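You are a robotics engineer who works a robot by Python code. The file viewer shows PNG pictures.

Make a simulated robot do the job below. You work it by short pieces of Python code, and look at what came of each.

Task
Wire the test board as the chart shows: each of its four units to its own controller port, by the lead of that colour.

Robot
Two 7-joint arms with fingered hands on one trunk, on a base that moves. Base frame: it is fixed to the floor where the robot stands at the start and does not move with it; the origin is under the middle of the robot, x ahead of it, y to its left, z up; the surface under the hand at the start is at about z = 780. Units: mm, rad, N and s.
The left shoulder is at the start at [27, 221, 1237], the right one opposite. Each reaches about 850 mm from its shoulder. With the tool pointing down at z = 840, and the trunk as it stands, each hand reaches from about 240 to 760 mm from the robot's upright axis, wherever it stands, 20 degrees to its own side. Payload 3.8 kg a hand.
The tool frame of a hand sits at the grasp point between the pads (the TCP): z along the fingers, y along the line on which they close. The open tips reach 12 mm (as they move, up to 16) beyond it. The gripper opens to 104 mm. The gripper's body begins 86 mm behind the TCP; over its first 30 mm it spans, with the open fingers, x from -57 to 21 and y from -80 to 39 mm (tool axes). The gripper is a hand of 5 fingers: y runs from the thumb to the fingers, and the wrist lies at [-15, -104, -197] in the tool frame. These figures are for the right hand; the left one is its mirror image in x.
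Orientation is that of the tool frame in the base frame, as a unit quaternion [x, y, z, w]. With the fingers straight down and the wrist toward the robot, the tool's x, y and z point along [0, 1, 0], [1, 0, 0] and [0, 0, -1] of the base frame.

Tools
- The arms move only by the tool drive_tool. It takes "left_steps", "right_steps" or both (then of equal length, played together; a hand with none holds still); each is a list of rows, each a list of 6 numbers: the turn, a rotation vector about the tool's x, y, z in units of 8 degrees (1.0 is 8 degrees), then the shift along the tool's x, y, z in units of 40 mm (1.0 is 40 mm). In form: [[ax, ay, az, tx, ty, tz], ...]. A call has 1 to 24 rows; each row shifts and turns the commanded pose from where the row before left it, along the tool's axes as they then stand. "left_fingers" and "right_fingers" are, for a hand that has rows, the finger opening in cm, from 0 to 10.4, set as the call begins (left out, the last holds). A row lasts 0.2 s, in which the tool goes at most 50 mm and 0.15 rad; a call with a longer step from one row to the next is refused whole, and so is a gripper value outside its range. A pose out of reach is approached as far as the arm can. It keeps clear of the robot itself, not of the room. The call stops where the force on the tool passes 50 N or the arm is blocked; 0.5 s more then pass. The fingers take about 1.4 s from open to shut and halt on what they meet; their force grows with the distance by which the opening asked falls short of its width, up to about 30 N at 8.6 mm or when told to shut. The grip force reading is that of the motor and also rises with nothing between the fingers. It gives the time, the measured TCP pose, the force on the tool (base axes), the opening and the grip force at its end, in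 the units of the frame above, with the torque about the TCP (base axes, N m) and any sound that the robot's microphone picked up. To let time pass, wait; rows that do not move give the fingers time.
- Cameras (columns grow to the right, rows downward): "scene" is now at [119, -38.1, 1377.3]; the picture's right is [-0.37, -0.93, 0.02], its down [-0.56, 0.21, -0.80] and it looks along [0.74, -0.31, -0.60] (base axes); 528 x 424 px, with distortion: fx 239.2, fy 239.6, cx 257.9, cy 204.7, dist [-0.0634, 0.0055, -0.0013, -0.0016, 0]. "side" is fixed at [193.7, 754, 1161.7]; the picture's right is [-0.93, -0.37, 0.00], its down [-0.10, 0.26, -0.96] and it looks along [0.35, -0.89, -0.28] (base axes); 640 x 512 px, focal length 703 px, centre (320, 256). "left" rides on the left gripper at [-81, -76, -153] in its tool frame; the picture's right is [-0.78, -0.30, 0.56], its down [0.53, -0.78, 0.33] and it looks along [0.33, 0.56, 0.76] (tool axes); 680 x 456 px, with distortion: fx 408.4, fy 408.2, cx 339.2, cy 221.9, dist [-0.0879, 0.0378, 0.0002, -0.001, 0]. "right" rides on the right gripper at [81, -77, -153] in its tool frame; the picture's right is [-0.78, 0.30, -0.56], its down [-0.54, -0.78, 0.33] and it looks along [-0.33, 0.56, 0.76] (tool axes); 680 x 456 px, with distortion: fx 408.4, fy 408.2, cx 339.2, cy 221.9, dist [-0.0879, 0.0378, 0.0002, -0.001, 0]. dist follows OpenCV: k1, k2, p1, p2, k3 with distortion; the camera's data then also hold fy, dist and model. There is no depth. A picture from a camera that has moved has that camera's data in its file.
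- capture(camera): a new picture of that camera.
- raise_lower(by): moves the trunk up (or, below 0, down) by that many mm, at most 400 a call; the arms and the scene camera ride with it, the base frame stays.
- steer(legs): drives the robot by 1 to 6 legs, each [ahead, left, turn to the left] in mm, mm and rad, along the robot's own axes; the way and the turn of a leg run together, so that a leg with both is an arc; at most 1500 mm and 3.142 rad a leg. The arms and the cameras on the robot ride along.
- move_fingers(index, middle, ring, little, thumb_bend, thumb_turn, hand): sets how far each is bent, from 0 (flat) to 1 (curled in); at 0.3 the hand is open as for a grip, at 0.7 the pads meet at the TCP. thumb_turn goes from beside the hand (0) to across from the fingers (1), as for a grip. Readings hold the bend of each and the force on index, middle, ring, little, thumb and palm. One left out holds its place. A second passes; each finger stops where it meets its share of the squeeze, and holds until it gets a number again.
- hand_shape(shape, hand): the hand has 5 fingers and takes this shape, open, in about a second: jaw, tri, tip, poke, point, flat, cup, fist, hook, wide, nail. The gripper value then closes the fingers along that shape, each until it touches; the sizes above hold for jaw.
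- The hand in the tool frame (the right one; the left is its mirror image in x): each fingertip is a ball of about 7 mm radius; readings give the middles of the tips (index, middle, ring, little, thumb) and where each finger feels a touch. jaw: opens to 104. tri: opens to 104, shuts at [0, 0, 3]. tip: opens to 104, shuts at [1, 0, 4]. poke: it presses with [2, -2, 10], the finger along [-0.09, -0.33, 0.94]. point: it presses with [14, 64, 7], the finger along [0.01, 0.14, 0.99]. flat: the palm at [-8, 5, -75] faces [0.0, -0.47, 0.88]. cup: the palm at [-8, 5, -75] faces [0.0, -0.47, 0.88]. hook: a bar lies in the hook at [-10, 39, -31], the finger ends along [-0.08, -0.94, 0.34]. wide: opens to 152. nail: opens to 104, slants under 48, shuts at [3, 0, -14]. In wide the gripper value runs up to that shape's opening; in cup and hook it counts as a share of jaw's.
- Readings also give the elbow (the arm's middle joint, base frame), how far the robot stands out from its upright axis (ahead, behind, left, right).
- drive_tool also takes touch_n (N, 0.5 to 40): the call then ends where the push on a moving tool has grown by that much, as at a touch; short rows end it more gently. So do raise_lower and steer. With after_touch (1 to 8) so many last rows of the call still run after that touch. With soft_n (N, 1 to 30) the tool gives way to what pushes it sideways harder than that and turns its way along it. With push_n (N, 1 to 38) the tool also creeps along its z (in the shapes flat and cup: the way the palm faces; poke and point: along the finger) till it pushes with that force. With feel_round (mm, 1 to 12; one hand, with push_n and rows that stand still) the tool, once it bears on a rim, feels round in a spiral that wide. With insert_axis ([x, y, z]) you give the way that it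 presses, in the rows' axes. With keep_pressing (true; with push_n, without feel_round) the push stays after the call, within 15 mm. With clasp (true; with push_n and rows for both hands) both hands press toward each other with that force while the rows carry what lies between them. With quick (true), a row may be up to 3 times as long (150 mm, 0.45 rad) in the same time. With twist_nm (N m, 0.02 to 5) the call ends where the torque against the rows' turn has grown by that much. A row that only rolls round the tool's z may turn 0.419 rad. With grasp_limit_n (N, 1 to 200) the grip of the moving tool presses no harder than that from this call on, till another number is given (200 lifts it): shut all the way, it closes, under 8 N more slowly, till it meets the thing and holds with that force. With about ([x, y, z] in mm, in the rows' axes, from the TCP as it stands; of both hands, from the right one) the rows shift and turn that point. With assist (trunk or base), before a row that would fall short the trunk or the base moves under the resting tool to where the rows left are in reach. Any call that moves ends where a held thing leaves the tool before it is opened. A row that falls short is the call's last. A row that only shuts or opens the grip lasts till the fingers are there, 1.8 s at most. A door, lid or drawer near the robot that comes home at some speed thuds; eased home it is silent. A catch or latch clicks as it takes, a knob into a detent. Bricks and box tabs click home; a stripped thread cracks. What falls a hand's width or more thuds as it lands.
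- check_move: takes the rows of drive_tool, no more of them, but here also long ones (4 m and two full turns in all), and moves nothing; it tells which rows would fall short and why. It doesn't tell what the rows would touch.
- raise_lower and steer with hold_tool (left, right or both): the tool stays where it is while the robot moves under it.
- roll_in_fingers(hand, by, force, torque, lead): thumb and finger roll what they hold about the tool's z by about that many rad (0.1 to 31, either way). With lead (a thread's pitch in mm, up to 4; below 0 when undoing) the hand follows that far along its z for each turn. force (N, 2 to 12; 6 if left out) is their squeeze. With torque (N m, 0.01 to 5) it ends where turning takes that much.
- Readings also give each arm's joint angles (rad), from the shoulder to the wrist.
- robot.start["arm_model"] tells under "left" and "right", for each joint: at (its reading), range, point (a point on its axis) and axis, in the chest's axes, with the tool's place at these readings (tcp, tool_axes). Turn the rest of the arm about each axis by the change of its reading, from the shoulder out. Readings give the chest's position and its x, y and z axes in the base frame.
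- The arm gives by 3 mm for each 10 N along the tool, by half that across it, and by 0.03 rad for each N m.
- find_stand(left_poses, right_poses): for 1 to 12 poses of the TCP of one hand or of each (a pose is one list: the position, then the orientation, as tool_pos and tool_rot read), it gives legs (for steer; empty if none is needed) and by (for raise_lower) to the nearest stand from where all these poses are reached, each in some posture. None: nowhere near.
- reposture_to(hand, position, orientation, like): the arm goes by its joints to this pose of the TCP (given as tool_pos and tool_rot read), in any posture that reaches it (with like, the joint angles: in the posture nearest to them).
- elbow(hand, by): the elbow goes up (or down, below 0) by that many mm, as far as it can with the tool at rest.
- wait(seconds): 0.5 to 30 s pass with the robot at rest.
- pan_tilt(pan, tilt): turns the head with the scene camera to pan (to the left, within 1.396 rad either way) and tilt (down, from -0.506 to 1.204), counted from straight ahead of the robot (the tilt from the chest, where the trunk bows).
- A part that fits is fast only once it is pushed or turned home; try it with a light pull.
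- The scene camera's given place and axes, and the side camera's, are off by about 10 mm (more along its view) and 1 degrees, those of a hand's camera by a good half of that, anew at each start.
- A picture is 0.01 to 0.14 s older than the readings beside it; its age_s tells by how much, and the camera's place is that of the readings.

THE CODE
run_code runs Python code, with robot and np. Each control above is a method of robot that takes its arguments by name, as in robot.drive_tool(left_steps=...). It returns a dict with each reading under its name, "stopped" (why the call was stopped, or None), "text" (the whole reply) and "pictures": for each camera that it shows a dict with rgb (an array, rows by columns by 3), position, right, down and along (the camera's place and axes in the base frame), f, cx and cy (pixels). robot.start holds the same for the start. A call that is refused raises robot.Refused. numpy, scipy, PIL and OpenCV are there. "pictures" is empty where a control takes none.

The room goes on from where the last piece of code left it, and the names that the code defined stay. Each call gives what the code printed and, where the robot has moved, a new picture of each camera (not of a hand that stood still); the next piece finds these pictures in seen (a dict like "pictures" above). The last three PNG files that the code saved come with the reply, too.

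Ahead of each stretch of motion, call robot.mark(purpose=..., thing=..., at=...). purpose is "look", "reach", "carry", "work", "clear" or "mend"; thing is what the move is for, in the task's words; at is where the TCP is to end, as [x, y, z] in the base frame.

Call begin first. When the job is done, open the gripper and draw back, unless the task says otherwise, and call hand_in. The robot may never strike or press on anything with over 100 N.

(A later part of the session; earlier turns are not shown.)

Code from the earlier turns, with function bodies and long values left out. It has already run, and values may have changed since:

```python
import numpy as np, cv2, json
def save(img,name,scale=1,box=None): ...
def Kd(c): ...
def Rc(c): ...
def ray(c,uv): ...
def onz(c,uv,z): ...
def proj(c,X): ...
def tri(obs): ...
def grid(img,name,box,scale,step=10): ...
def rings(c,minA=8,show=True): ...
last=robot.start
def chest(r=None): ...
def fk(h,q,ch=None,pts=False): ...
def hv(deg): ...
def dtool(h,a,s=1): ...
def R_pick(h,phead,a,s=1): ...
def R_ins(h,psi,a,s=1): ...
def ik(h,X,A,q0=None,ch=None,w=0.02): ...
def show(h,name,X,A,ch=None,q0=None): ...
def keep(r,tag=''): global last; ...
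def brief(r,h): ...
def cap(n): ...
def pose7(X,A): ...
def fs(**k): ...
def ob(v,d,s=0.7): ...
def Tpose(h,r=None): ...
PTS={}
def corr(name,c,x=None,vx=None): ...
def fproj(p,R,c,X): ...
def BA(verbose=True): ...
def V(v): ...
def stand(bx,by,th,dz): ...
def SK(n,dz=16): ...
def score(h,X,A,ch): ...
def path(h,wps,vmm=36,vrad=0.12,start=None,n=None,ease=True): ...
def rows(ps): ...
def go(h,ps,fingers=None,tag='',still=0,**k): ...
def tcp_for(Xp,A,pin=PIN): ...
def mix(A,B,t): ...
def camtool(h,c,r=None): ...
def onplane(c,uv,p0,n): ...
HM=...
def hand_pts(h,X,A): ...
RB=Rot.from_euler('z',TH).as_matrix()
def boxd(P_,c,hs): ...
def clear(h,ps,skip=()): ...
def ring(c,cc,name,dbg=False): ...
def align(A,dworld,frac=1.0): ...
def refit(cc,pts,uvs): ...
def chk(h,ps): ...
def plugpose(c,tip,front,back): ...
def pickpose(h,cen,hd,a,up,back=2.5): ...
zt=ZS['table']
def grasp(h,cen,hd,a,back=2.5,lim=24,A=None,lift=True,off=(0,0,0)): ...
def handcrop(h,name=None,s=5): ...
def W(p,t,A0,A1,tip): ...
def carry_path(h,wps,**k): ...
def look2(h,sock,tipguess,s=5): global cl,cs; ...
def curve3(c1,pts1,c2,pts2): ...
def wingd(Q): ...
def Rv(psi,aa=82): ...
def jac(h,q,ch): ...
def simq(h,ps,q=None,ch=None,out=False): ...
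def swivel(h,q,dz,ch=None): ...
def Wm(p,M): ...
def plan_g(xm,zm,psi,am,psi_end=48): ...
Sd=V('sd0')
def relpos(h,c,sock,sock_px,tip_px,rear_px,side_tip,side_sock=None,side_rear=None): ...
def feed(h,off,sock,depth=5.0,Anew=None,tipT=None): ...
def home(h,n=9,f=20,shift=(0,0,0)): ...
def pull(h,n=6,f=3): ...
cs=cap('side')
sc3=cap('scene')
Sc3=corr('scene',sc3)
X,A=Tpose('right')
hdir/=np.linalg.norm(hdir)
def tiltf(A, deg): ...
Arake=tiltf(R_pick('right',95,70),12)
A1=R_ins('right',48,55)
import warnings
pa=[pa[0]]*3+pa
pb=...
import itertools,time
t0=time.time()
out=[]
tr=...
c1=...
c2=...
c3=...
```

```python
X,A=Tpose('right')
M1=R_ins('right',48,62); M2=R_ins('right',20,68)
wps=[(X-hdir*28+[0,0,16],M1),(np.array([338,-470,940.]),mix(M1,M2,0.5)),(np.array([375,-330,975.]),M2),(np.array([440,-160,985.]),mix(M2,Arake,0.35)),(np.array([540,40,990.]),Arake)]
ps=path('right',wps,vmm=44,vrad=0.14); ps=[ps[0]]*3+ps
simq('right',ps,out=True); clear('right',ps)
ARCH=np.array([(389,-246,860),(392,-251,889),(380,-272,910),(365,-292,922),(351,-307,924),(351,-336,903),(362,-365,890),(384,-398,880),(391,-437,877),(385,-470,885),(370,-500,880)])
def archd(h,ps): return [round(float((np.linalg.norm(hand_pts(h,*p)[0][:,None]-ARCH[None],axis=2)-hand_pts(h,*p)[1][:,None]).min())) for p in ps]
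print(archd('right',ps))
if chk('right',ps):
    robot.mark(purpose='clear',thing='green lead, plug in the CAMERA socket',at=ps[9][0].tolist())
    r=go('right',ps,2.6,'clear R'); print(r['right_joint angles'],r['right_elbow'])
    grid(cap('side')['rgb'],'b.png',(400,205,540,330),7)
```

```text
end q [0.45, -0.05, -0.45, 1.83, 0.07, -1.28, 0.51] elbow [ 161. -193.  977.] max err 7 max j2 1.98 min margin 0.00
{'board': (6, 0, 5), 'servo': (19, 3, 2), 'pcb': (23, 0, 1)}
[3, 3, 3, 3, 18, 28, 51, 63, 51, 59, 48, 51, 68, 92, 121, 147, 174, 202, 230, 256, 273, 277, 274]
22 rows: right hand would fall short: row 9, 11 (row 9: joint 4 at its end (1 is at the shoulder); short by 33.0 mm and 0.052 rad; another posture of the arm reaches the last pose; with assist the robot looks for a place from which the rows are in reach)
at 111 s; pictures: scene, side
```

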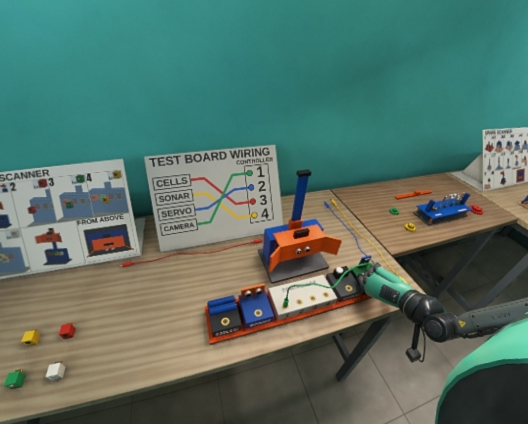

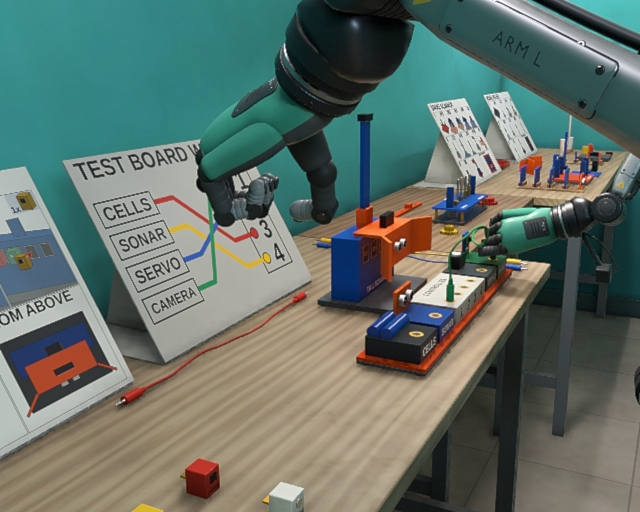

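```python
M2=R_ins('right',15,72)
wps=[(X-hdir*28+[0,0,16],M1),(np.array([348,-485,918.]),mix(M1,M2,0.55)),(np.array([390,-360,958.]),M2),(np.array([445,-170,975.]),mix(M2,Arake,0.35)),(np.array([540,40,990.]),Arake)]
ps=path('right',wps,vmm=44,vrad=0.14); ps=[ps[0]]*3+ps
simq('right',ps,out=True); clear('right',ps); ad=archd('right',ps); print(ad)
if chk('right',ps) and min(ad[5:])>12:
    robot.mark(purpose='clear',thing='green lead, plug in the CAMERA socket',at=ps[9][0].tolist())
    r=go('right',ps,2.6,'clear R'); print(r['right_joint angles'],r['right_elbow'])
    grid(cap('side')['rgb'],'b.png',(400,205,540,330),7)
```

```text
end q [0.45, -0.04, -0.46, 1.83, 0.08, -1.28, 0.52] elbow [ 163. -196.  977.] max err 0 max j2 1.86 min margin 0.12
{'board': (6, 0, 5), 'servo': (19, 3, 2), 'pcb': (23, 0, 1)}
[3, 3, 3, 3, 18, 22, 26, 46, 43, 41, 40, 34, 42, 65, 94, 122, 149, 178, 206, 233, 256, 273, 277, 274]
23 rows: every row is in reach
clear R t 117.9 stopped: None | pos [541.9  39.4 991.1] err [ 1.9 -0.6  1.1] rot err deg 0.39 F [-0.3, 0.7, 0.5] w 26.3 grip 0.1
["right joints allow a turn about the tool's z of: [1.396, -3.491]"]
[0.627, 0.213, -0.682, 1.82, 0.241, -1.244, 0.813] [205.0, -264.8, 1005.9]
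at 118 s; pictures: scene, right, side, b.png
```

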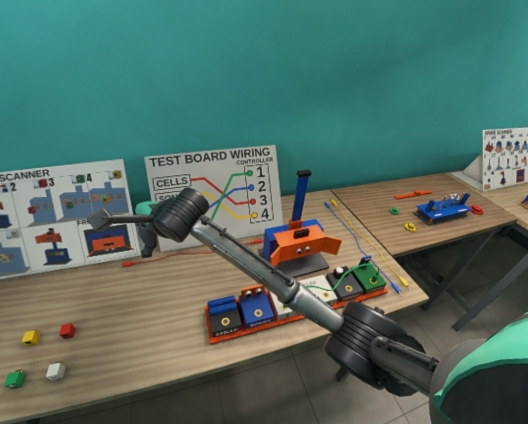

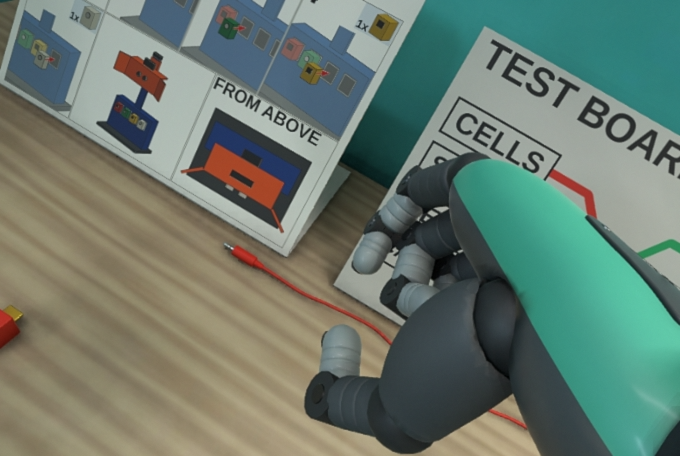

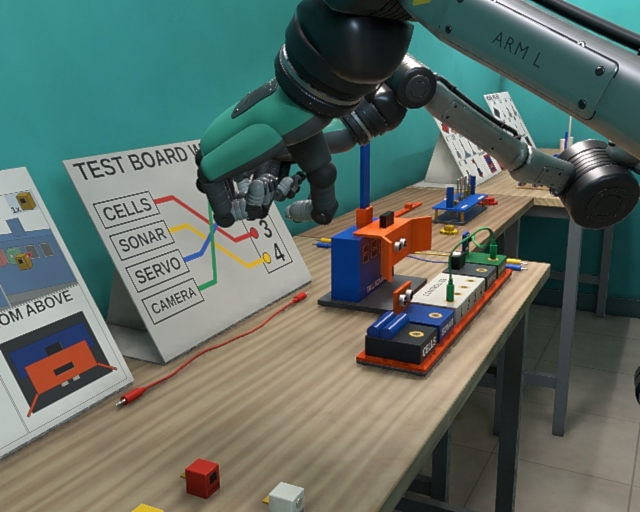

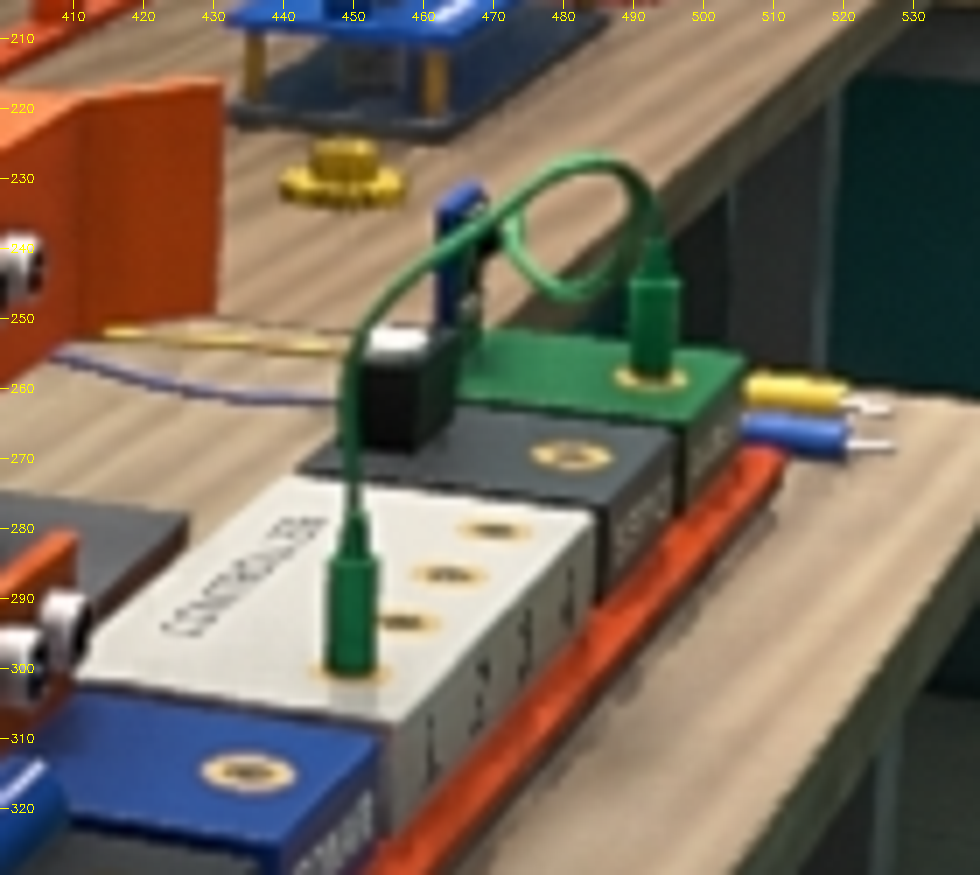

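```python
print(last['left_elbow'],last['left_joint angles'])
robot.mark(purpose='reach',thing='red lead, left plug',at=[660,130,800])
r=keep(robot.raise_lower(by=-130),'lower')
for k in ['stopped','time_s','chest position','chest axes','right_tool_pos','right_elbow','right_joint angles','left_tool_pos','left_elbow','trunk travel left (down, up)']: print(k,r[k])
```

```text
[34.2, 473.1, 1086.8] [-0.094, 1.018, 0.3, 2.271, 1.143, -1.236, 0.724]
stopped the arm was blocked (left forearm on something outside, left, 0.88 m up); the commanded pose is now the measured one
time_s 120.1
chest position [22.8, -0.4, 1118.2]
chest axes [[0.9834, 0.0001, -0.1814], [0.0001, 1.0, 0.0007], [0.1814, -0.0007, 0.9834]]
right_tool_pos [542.5, 39.9, 865.4]
right_elbow [193.7, -227.0, 849.1]
right_joint angles [0.56, 0.08, -0.564, 1.95, 0.11, -1.321, 0.663]
left_tool_pos [426.8, 268.0, 916.6]
left_elbow [40.3, 457.2, 934.3]
trunk travel left (down, up) [-193.0, 264.0]
at 120 s; pictures: scene, right, left, side
```

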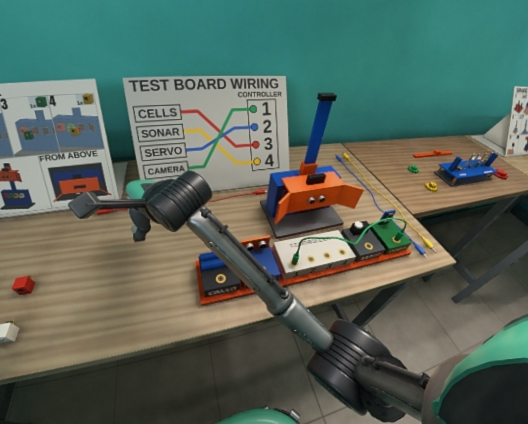

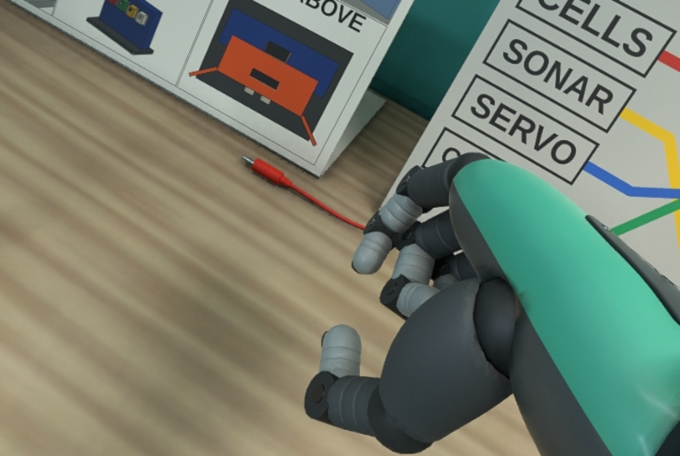

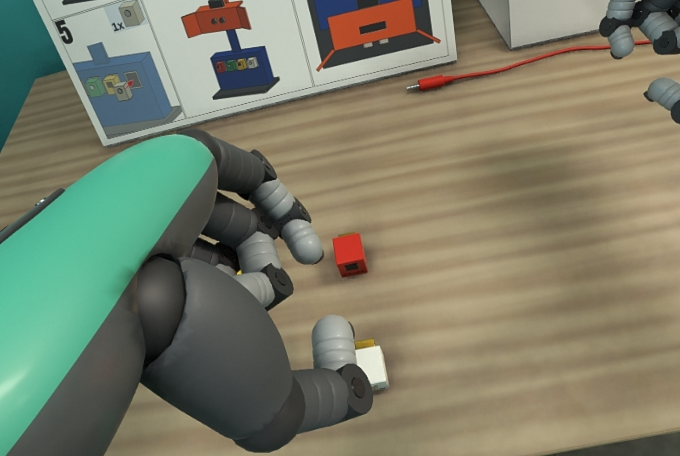

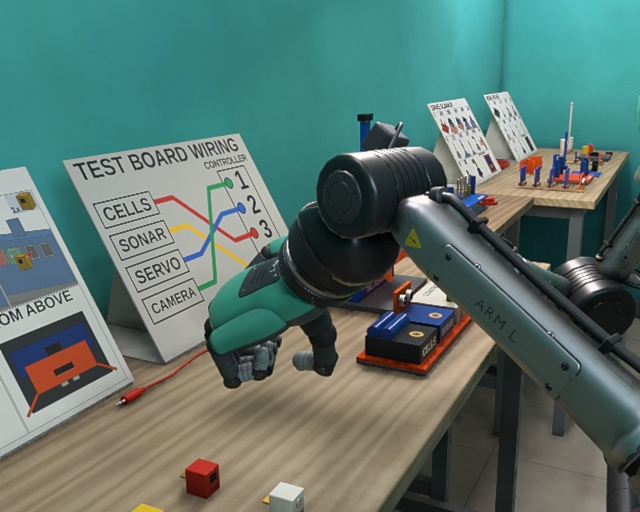

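```python
print(last['text'].split('\n')[-4:])
robot.mark(purpose='mend',thing='left elbow off the thing it touched',at=last['left_tool_pos'])
r=keep(robot.elbow(hand='left',by=90),'elbow'); print(r['stopped'],r['left_elbow'],r['left_joint angles'])
robot.mark(purpose='look',thing='what the left forearm touched',at=last['left_tool_pos'])
r=keep(robot.pan_tilt(pan=1.39,tilt=0.75),'look')
c=cap('scene'); save(c['rgb'],'a.png',2); print({k:v for k,v in c.items() if k!='rgb'})
```

```text
['chest axes: [[0.9834, 0.0001, -0.1814], [0.0001, 1.0, 0.0007], [0.1814, -0.0007, 0.9834]]', 'head pan, tilt: [-0.384, 0.588]', 'stops so far: 1', 'stopped: the arm was blocked (left forearm on something outside, left, 0.88 m up); the commanded pose is now the measured one']
stopped (left hand): the arm was blocked; the commanded pose is now the measured one [39.7, 455.3, 938.2] [-0.087, 0.888, 0.449, 2.381, 1.124, -1.335, 0.682]
{'position': array([  92.4,   91.4, 1237.7]), 'right': array([ 1. , -0.2, -0.2]), 'down': array([-0.3, -0.7, -0.7]), 'along': array([ 0. ,  0.7, -0.7]), 'f': 239.2, 'cx': 257.9, 'cy': 204.7, 'fy': 239.6, 'dist': array([-0.1,  0. , -0. , -0. ,  0. ]), 'model': 'radial', 'age_s': 0.12}
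at 123 s; pictures: scene, side, a.png
```

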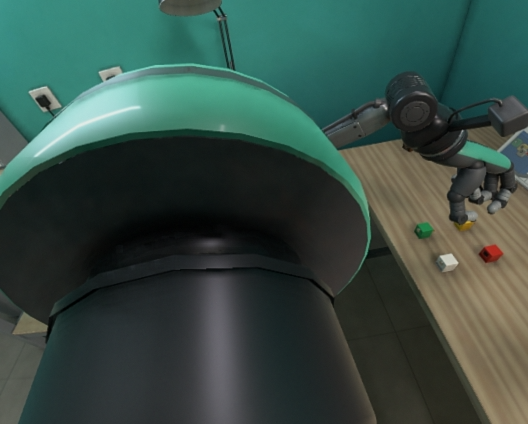

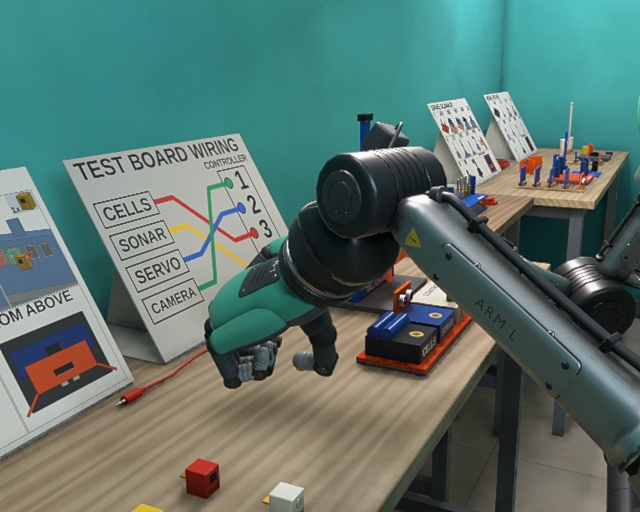

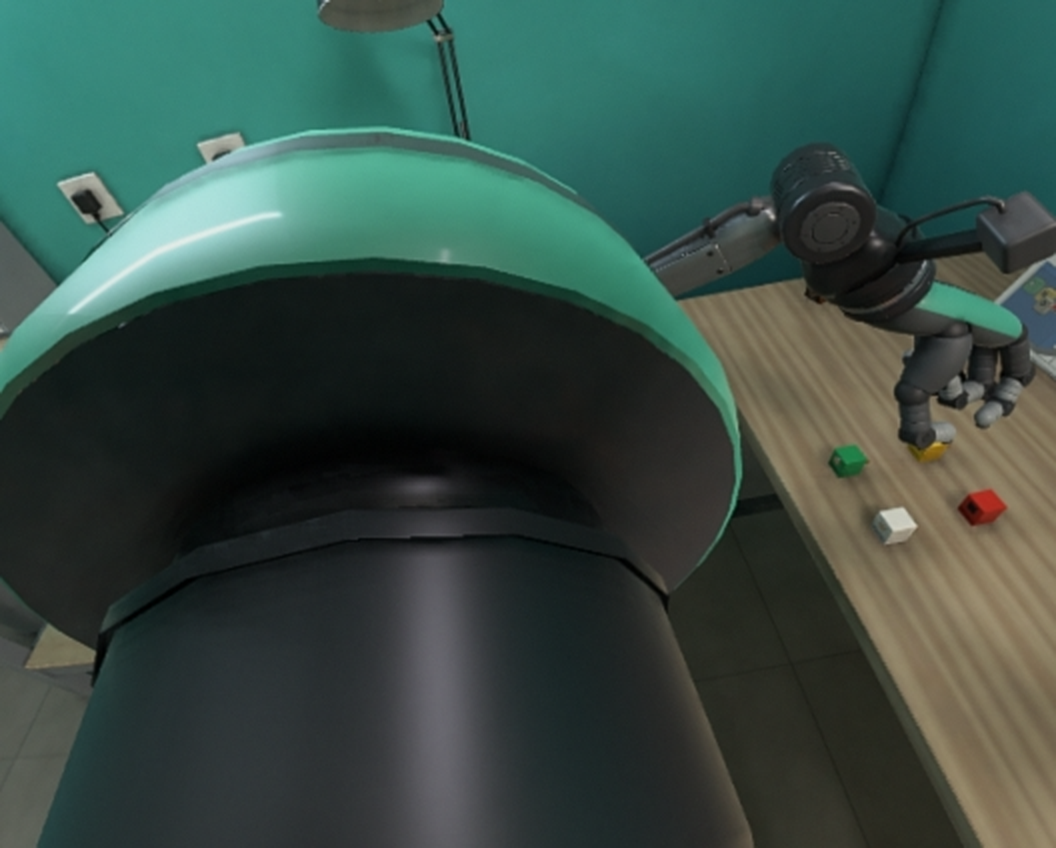

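```python
cc=corr('scene',c)
for z in (780,880): print(z,onz(cc,(13,333),z),onz(cc,(25,313),z),onz(cc,(42,332),z))
robot.mark(purpose='mend',thing='left elbow off the side bench',at=(np.array(last['left_tool_pos'])+[0,0,70]).tolist())
r=keep(robot.raise_lower(by=70),'raise')
for k in ['stopped','time_s','chest position','chest axes','right_tool_pos','right_elbow','left_tool_pos','left_elbow','left_joint angles']: print(k,r[k])
print(r['text'].split('\n')[-2:])
c=cap('scene'); save(c['rgb'],'a.png',2)
```

```text
780 [-493.   348.3  780. ] [-485.5  393.1  780. ] [-413.   336.8  780. ]
880 [-360.4  292.7  880. ] [-354.6  327.5  880. ] [-298.2  283.8  880. ]
stopped None
time_s 124.6
chest position [-0.7, 0.4, 1192.0]
chest axes [[0.995, 0.0, -0.0997], [0.0, 1.0, -0.0001], [0.0997, 0.0001, 0.995]]
right_tool_pos [541.4, 40.8, 934.0]
right_elbow [166.4, -202.9, 924.5]
left_tool_pos [426.7, 269.5, 983.6]
left_elbow [41.3, 450.1, 1002.8]
left_joint angles [-0.04, 0.864, 0.33, 2.3, 1.079, -1.354, 0.658]
['head pan, tilt: [1.389, 0.75]', 'stops so far: 2']
at 125 s; pictures: scene, right, left, side, a.png
```

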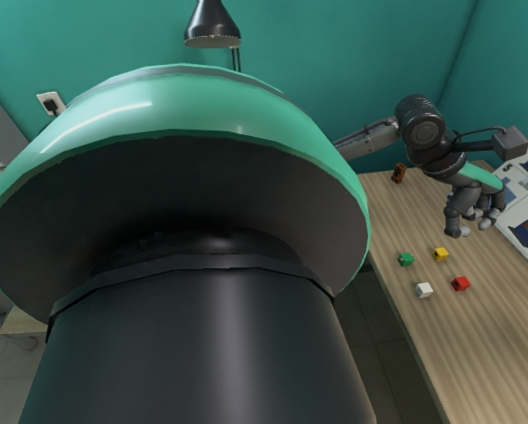

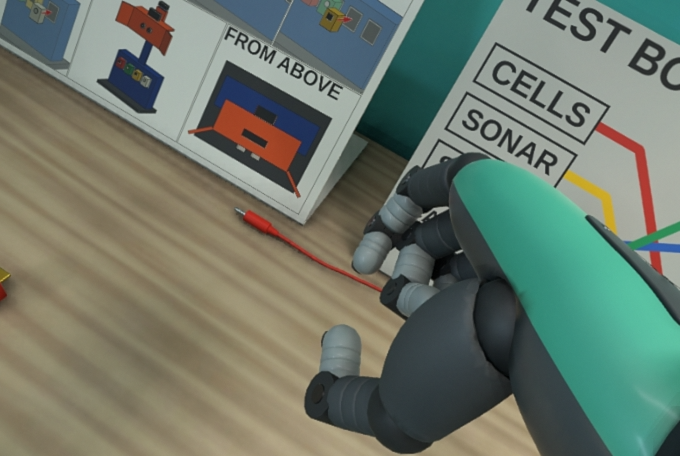

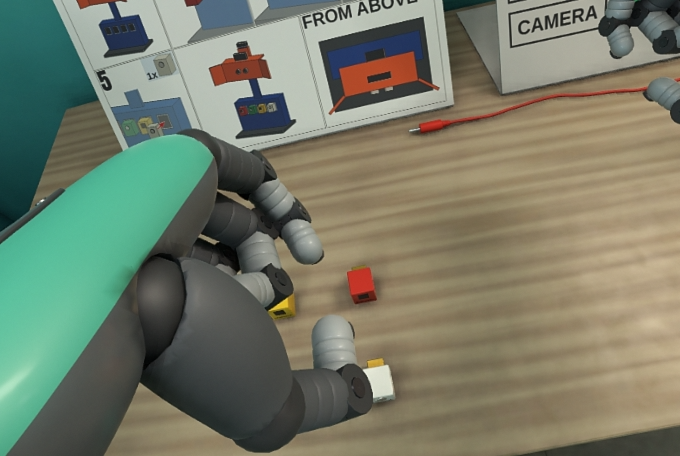

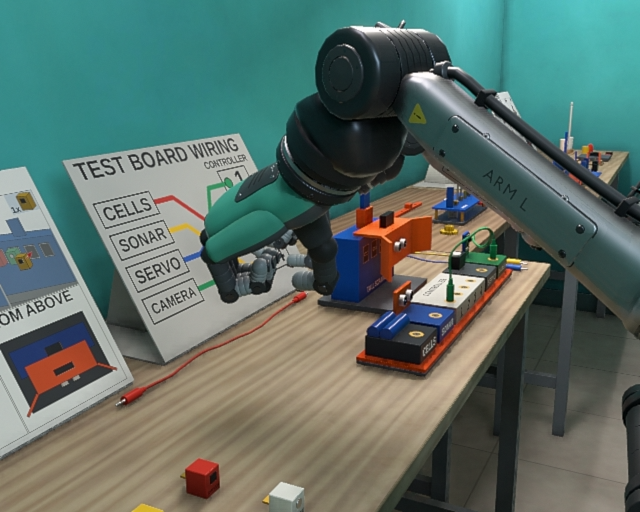

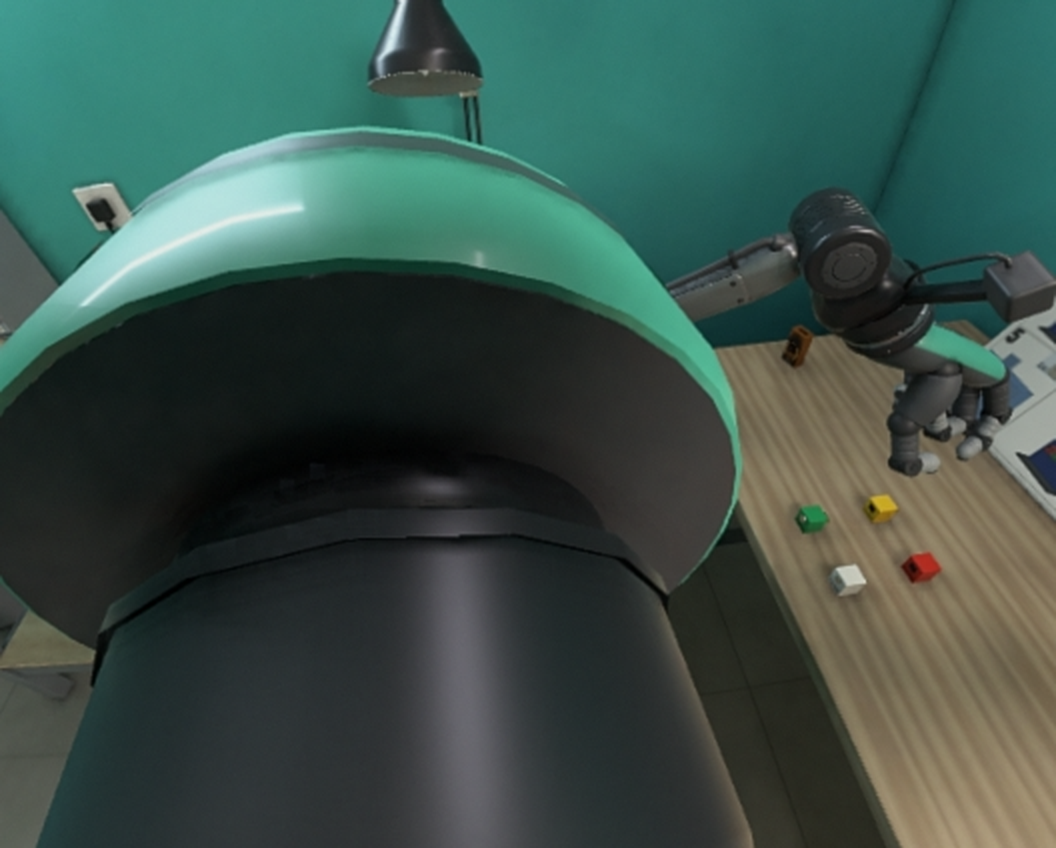

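```python
robot.mark(purpose='mend',thing='left elbow clear of the side bench',at=last['left_tool_pos'])
keep(robot.pan_tilt(pan=-0.25,tilt=0.6),'head')
r=keep(robot.elbow(hand='left',by=75),'elbow'); print(r['stopped'],r['left_elbow'],r['left_joint angles'])
if not r['stopped'] and r['left_elbow'][2]>1055:
    robot.mark(purpose='reach',thing='red lead, left plug',at=[660,130,800])
    r=keep(robot.raise_lower(by=-70),'lower')
    for k in ['stopped','time_s','chest position','right_tool_pos','right_elbow','left_tool_pos','left_elbow']: print(k,r[k])
cr=cap('right'); Rr=corr('right',cr); print(proj(Rr,[PTS[n] for n in ['redLtip','redLf','redLb','ch2BR']]))
grid(cr['rgb'],'a.png',(210,110,400,250),6)
```

```text
None [30.4, 490.3, 1068.0] [-0.22, 1.124, 0.391, 2.302, 1.189, -1.126, 0.77]
stopped the arm was blocked (no touch is felt); the commanded pose is now the measured one
time_s 129.4
chest position [20.6, -1.0, 1119.4]
right_tool_pos [540.9, 41.2, 862.4]
right_elbow [166.9, -183.2, 840.2]
left_tool_pos [426.3, 270.0, 912.9]
left_elbow [36.7, 462.1, 946.8]
[[244.9 150. ]
 [257.1 157.7]
 [283.3 173.3]
 [322.6 171.8]]
at 129 s; pictures: scene, right, left, side, a.png
```

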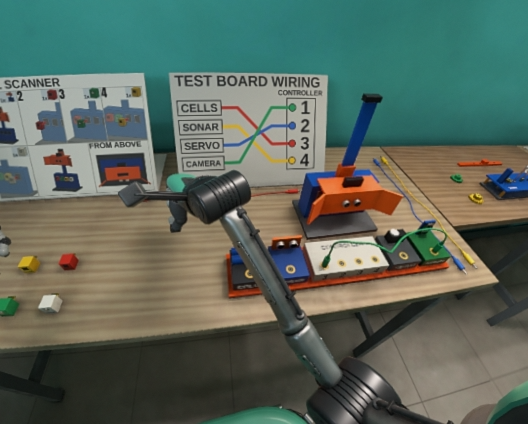

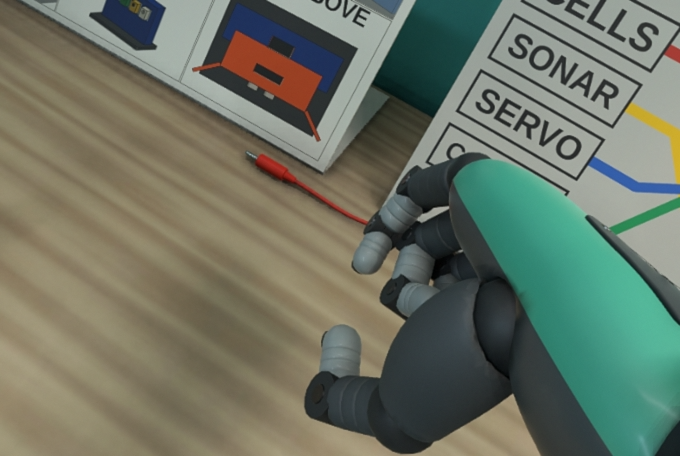

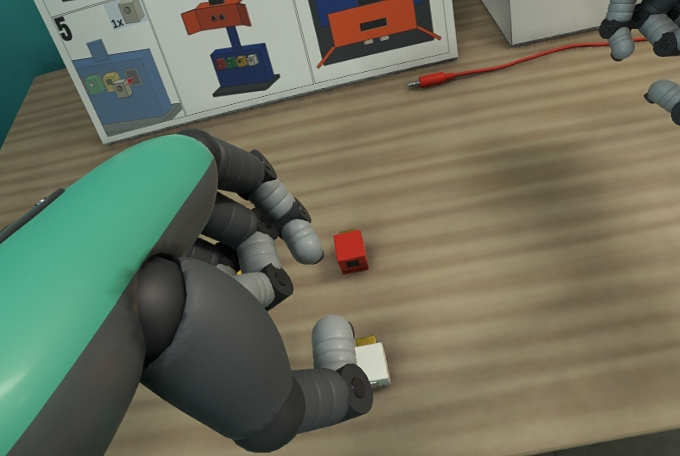

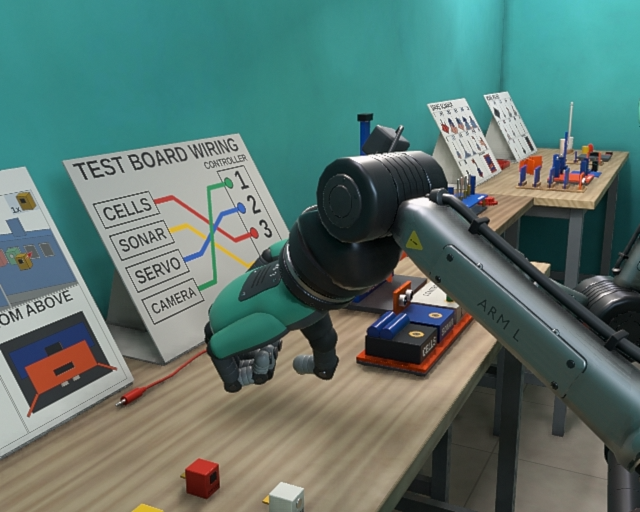

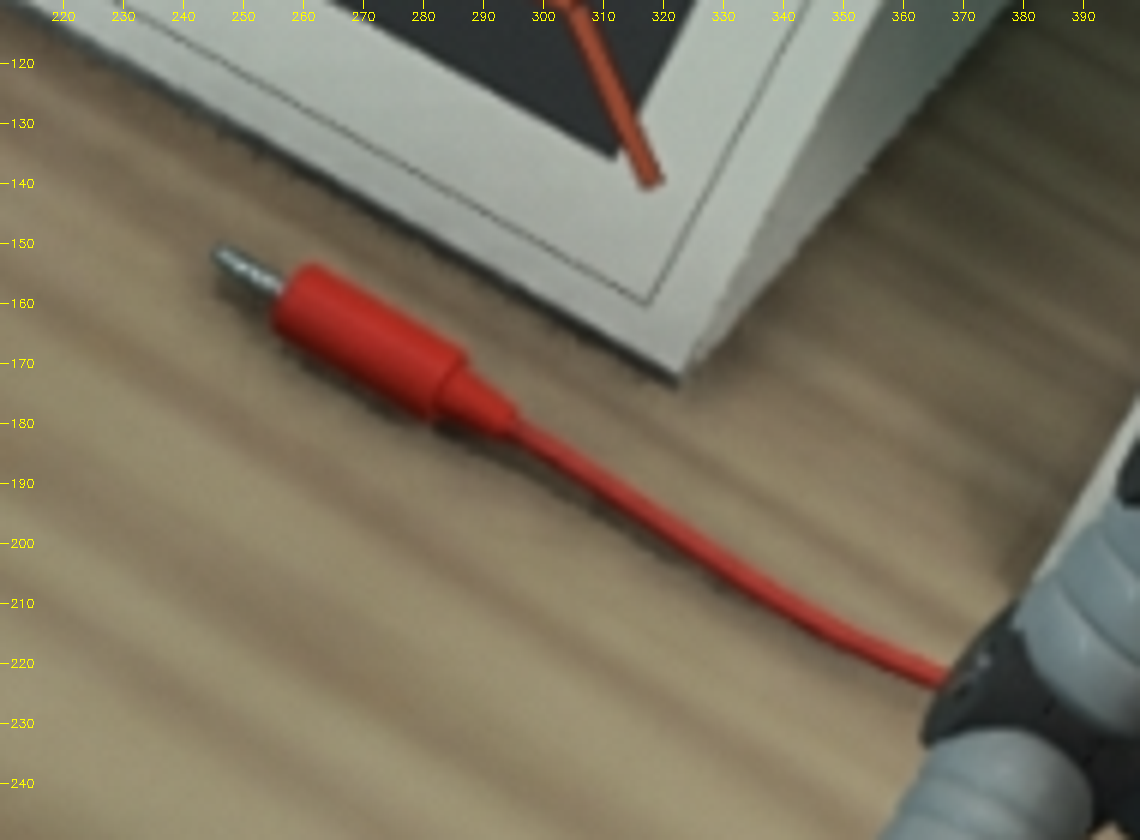

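```python
XL,AL=Tpose('left')
for tgt in ([470,250,1010],[480,230,1040],[500,250,1060]):
    pl=path('left',[(np.array(tgt,float),AL)],n=8); simq('left',pl,out=True)
IDX=np.array([0,47.3,3.5])
Arake=tiltf(R_pick('right',90,70),14)
rLf,rLb=PTS['redLf'],PTS['redLb']; rL=(rLf+rLb)/2; print(rL)
i0=np.array([706.5,128,zt+9.5])
X,A=Tpose('right')
pr=path('right',[(tcp_for(i0+[-14,0,42],Arake,IDX),Arake)],n=8)
simq('right',pr+[(tcp_for(i0,Arake,IDX),Arake)],out=True); chk('right',pr+[(tcp_for(i0,Arake,IDX),Arake)])
# chart planes
def chartd(Q):
    out=np.full(len(Q),999.)
    for p0,ylo,yhi in ((PTS['ch2BR'],0,420),(PTS['chBL'],-430,0)):
        q=(Q-np.array([p0[0],p0[1],zt]))@RB
        dn_=-(q[:,0]*np.cos(np.radians(29.4))-q[:,2]*np.sin(np.radians(29.4)))
        dy=np.maximum(np.maximum(ylo-q[:,1],q[:,1]-yhi),0)
        out=np.minimum(out,np.where(dy>0,np.hypot(np.maximum(dn_,0),dy),dn_))
    return out
Xr=tcp_for(i0,Arake,IDX)
OPEN=[((0,47.3,3.5),7),((-2,49,-13),8),((-6,50,-38),9),((0,-48,3),8)]
Q,rr=hand_pts('right',Xr,Arake); Q2=np.array([Xr+Arake@(np.array(p)*[-1,1,1]) for p,_ in OPEN]); r2_=np.array([r_ for _,r_ in OPEN])
print((chartd(Q)-rr).round(0)[3:],(chartd(Q2)-r2_).round(0),(Q2[:,2]-r2_-zt).round(0),(Q[:,2]-rr-zt).round(0))
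```

```text
end q [0.46, 1.25, 0.07, 2.23, 1.35, -1.32, 0.9] elbow [ 113.  498. 1034.] max err 0 max j2 1.25 min margin 0.15
end q [0.82, 1.2, -0.19, 2.19, 1.34, -1.41, 0.96] elbow [ 149.  491. 1041.] max err 0 max j2 1.26 min margin 0.15
end q [0.94, 1.17, -0.25, 2.07, 1.37, -1.46, 0.89] elbow [ 164.  486. 1044.] max err 0 max j2 1.27 min margin 0.15
[688.1 133.1 786.4]
end q [0.77, -0.29, -0.46, 1.11, -0.19, -0.84, 0.69] elbow [ 235. -125.  898.] max err 0 max j2 -0.10 min margin 0.11
9 rows: every row is in reach
[ 66.  67.  79. 104. 115.  59.  35.  63.  41.  67.  49.  66. 103. 156. 197. 214. 204.] [ 9. 18. 33. 77.] [  2.  18.  41. -21.] [ 12.  21.  40.  81.   4.  -3.  23.  54.  20.  25.  21.  24.  19.  20.  53.  62.  81. 103. 133. 127.]
at 129 s; pictures: scene, side
```

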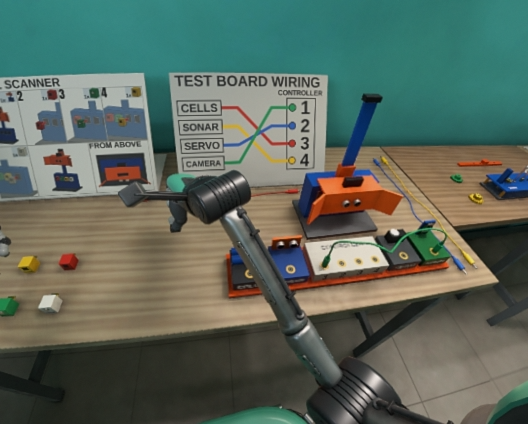

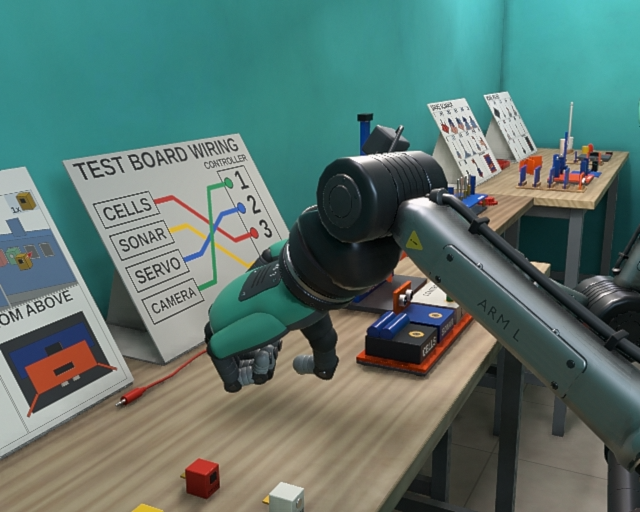

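```python
from PIL import Image
c1=cap('scene'); c2=cap('side'); c3=cap('right')
Image.fromarray(c1['rgb']).resize((1056,848),Image.LANCZOS).save('a.png')
Image.fromarray(c2['rgb']).resize((1280,1024),Image.LANCZOS).save('b.png')
Image.fromarray(c3['rgb']).resize((1360,912),Image.LANCZOS).save('c.png')
print(HM)
print({k:np.round(v,1).tolist() for k,v in PTS.items()})
print(last['text'])
```

```text
[((-3, 17, -14), 7), ((-4, 32, -20), 8), ((-6, 48, -38), 9), ((-12, 42, -85), 12), ((-3, -17, -15), 8), ((-3, -37, -15), 10), ((-4, -45, -48), 12), ((-5, -38, -90), 22), ((10, 3, -32), 8), ((11, 33, -31), 9), ((26, -2, -40), 8), ((28, 25, -38), 9), ((40, -5, -44), 8), ((43, 17, -40), 8), ((46, 18, -82), 12), ((15, -20, -110), 30), ((15, -71, -153), 38), ((15, -104, -197), 48), ((-85, -82, -162), 24), ((-35, -76, -158), 12)]
{'Lidx0': [590.9, -35.3, 1078.4], 'Lthb0': [473.5, -33.9, 1078.9], 'bBL': [472.7, -60.6, 790.8], 'bFR': [335.0, -547.6, 792.3], 'blueFtip': [768.4, -620.6, 786.4], 'blueNtip': [309.1, -582.7, 786.5], 'boxBL': [594.3, -272.4, 894.5], 'camFR': [345.6, -539.4, 819.3], 'camera': [365.3, -509.6, 819.2], 'cells': [402.2, -97.0, 819.3], 'ch2BR': [716.4, 93.6, 782.1], 'ch2TR': [862.6, 79.9, 1043.9], 'chBL': [711.4, 33.1, 781.7], 'chTL': [858.2, 18.8, 1043.7], 'chTR': [817.3, -399.3, 1042.0], 'ctlBL': [449.2, -228.2, 819.5], 'ctlBR': [434.1, -388.6, 819.3], 'ctlFL': [374.3, -220.3, 818.5], 'ctlFR': [360.1, -382.7, 819.3], 'dot4': [715.4, -288.8, 844.3], 'greenLtip': [554.9, 246.8, 786.2], 'greenRtip': [539.4, -219.1, 786.5], 'lBL': [734.2, 17.5, 829.7], 'lBR': [723.9, -94.0, 829.6], 'lTL': [751.7, 15.6, 861.9], 'lTR': [741.6, -96.0, 861.4], 'p1': [389.1, -246.3, 819.4], 'p2': [385.5, -284.1, 819.3], 'p3': [382.2, -322.0, 819.3], 'p4': [378.7, -360.0, 819.2], 'redLtip':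 [691.8, 159.0, 785.9], 'sbBL': [614.3, -262.8, 790.0], 'sbFL': [485.6, -253.1, 787.3], 'sbFR': [469.6, -438.7, 789.2], 'servo': [372.7, -430.1, 819.2], 'sonar': [395.2, -176.9, 819.2], 'tabC': [273.1, -655.3, 780.4], 'wLbot': [485.8, -241.2, 840.8], 'wLtop': [485.6, -240.0, 903.8], 'wRbot': [466.2, -449.5, 842.3], 'wRtop': [466.0, -447.1, 903.8], 'yelFtip': [773.5, -657.2, 786.4], 'yelNtip': [314.2, -622.1, 786.5], 'Lidx1': [560.6, -181.9, 840.3], 'Lthb1': [517.9, -180.7, 840.5], 'gRf': [539.9, -206.0, 786.5], 'redRb': [649.7, -265.0, 786.4], 'redRf': [646.6, -291.5, 786.4], 'Lidx2': [562.1, -191.6, 789.0], 'Lthb2': [521.8, -190.4, 790.1], 'Lidx5': [388.2, -256.2, 860.5], 'Lthb5': [381.7, -237.1, 861.6], 'Ridx1': [544.5, 63.9, 811.5], 'Rthb1': [508.0, 74.6, 812.0], 'gL2b': [520.4, 57.9, 786.5], 'gL2f': [528.3, 81.9, 786.5], 'gL2tip': [532.9, 95.4, 786.3], 'redLb': [686.7, 120.0, 786.4], 'redLf': [689.4, 146.2, 786.5]}
time_s: 129.4
left_tool_pos: [426.3, 270.0, 912.9]
left_tool_rot: [0.658, 0.722, -0.145, 0.156]
left_ft_force: [-0.2, -0.4, 0.3]
left_torque: [-0.02, 0.01, 0.03]
left_gripper_width: 25.9
left_finger_force: 0.0
left_shape: nail
left_bend: [0.71, 0.93, 0.95, 0.96, 0.5, 1.0]
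left_finger forces: [0.1, 0.0, 0.1, 0.0, 0.0, 0.1]
left_fingertips: [[-2.1, 20.2, -13.9], [8.2, -4.3, -48.8], [25.7, -6.6, -56.0], [36.1, -8.2, -61.3], [-2.4, -20.7, -15.2]]
left_joint angles: [-0.124, 0.918, 0.459, 2.379, 1.134, -1.299, 0.688]
left_elbow: [36.7, 462.1, 946.8]
right_tool_pos: [540.9, 41.2, 862.4]
right_tool_rot: [0.649, 0.734, 0.189, -0.062]
right_ft_force: [-0.5, 0.7, -0.9]
right_torque: [0.0, -0.01, -0.02]
right_gripper_width: 26.3
right_finger_force: 0.1
right_shape: nail
right_bend: [0.71, 0.93, 0.95, 0.96, 0.5, 1.0]
right_finger forces: [0.0, 0.1, 0.1, 0.1, 0.0, 0.0]
right_fingertips: [[1.9, 20.0, -13.8], [-9.3, -4.4, -47.5], [-25.2, -6.9, -55.2], [-36.1, -7.2, -62.0], [2.0, -20.8, -14.9]]
right_joint angles: [0.457, -0.086, -0.454, 1.944, 0.016, -1.323, 0.485]
right_elbow: [166.9, -183.2, 840.2]
the left forearm leant on something, up to 15 N
trunk travel left (down, up): [-192.0, 265.0]
robot x, y, heading: [-1.8, 1.6, -0.001]
stands out: [596.0, 316.0, 539.0, 295.0]
chest position: [20.6, -1.0, 1119.4]
chest axes: [[0.9837, 0.0, -0.1801], [0.0, 1.0, -0.0001], [0.1801, 0.0001, 0.9837]]
head pan, tilt: [-0.25, 0.6]
stops so far: 3
stopped: the arm was blocked (no touch is felt); the commanded pose is now the measured one
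at 129 s; pictures: a.png, b.png, c.png
```

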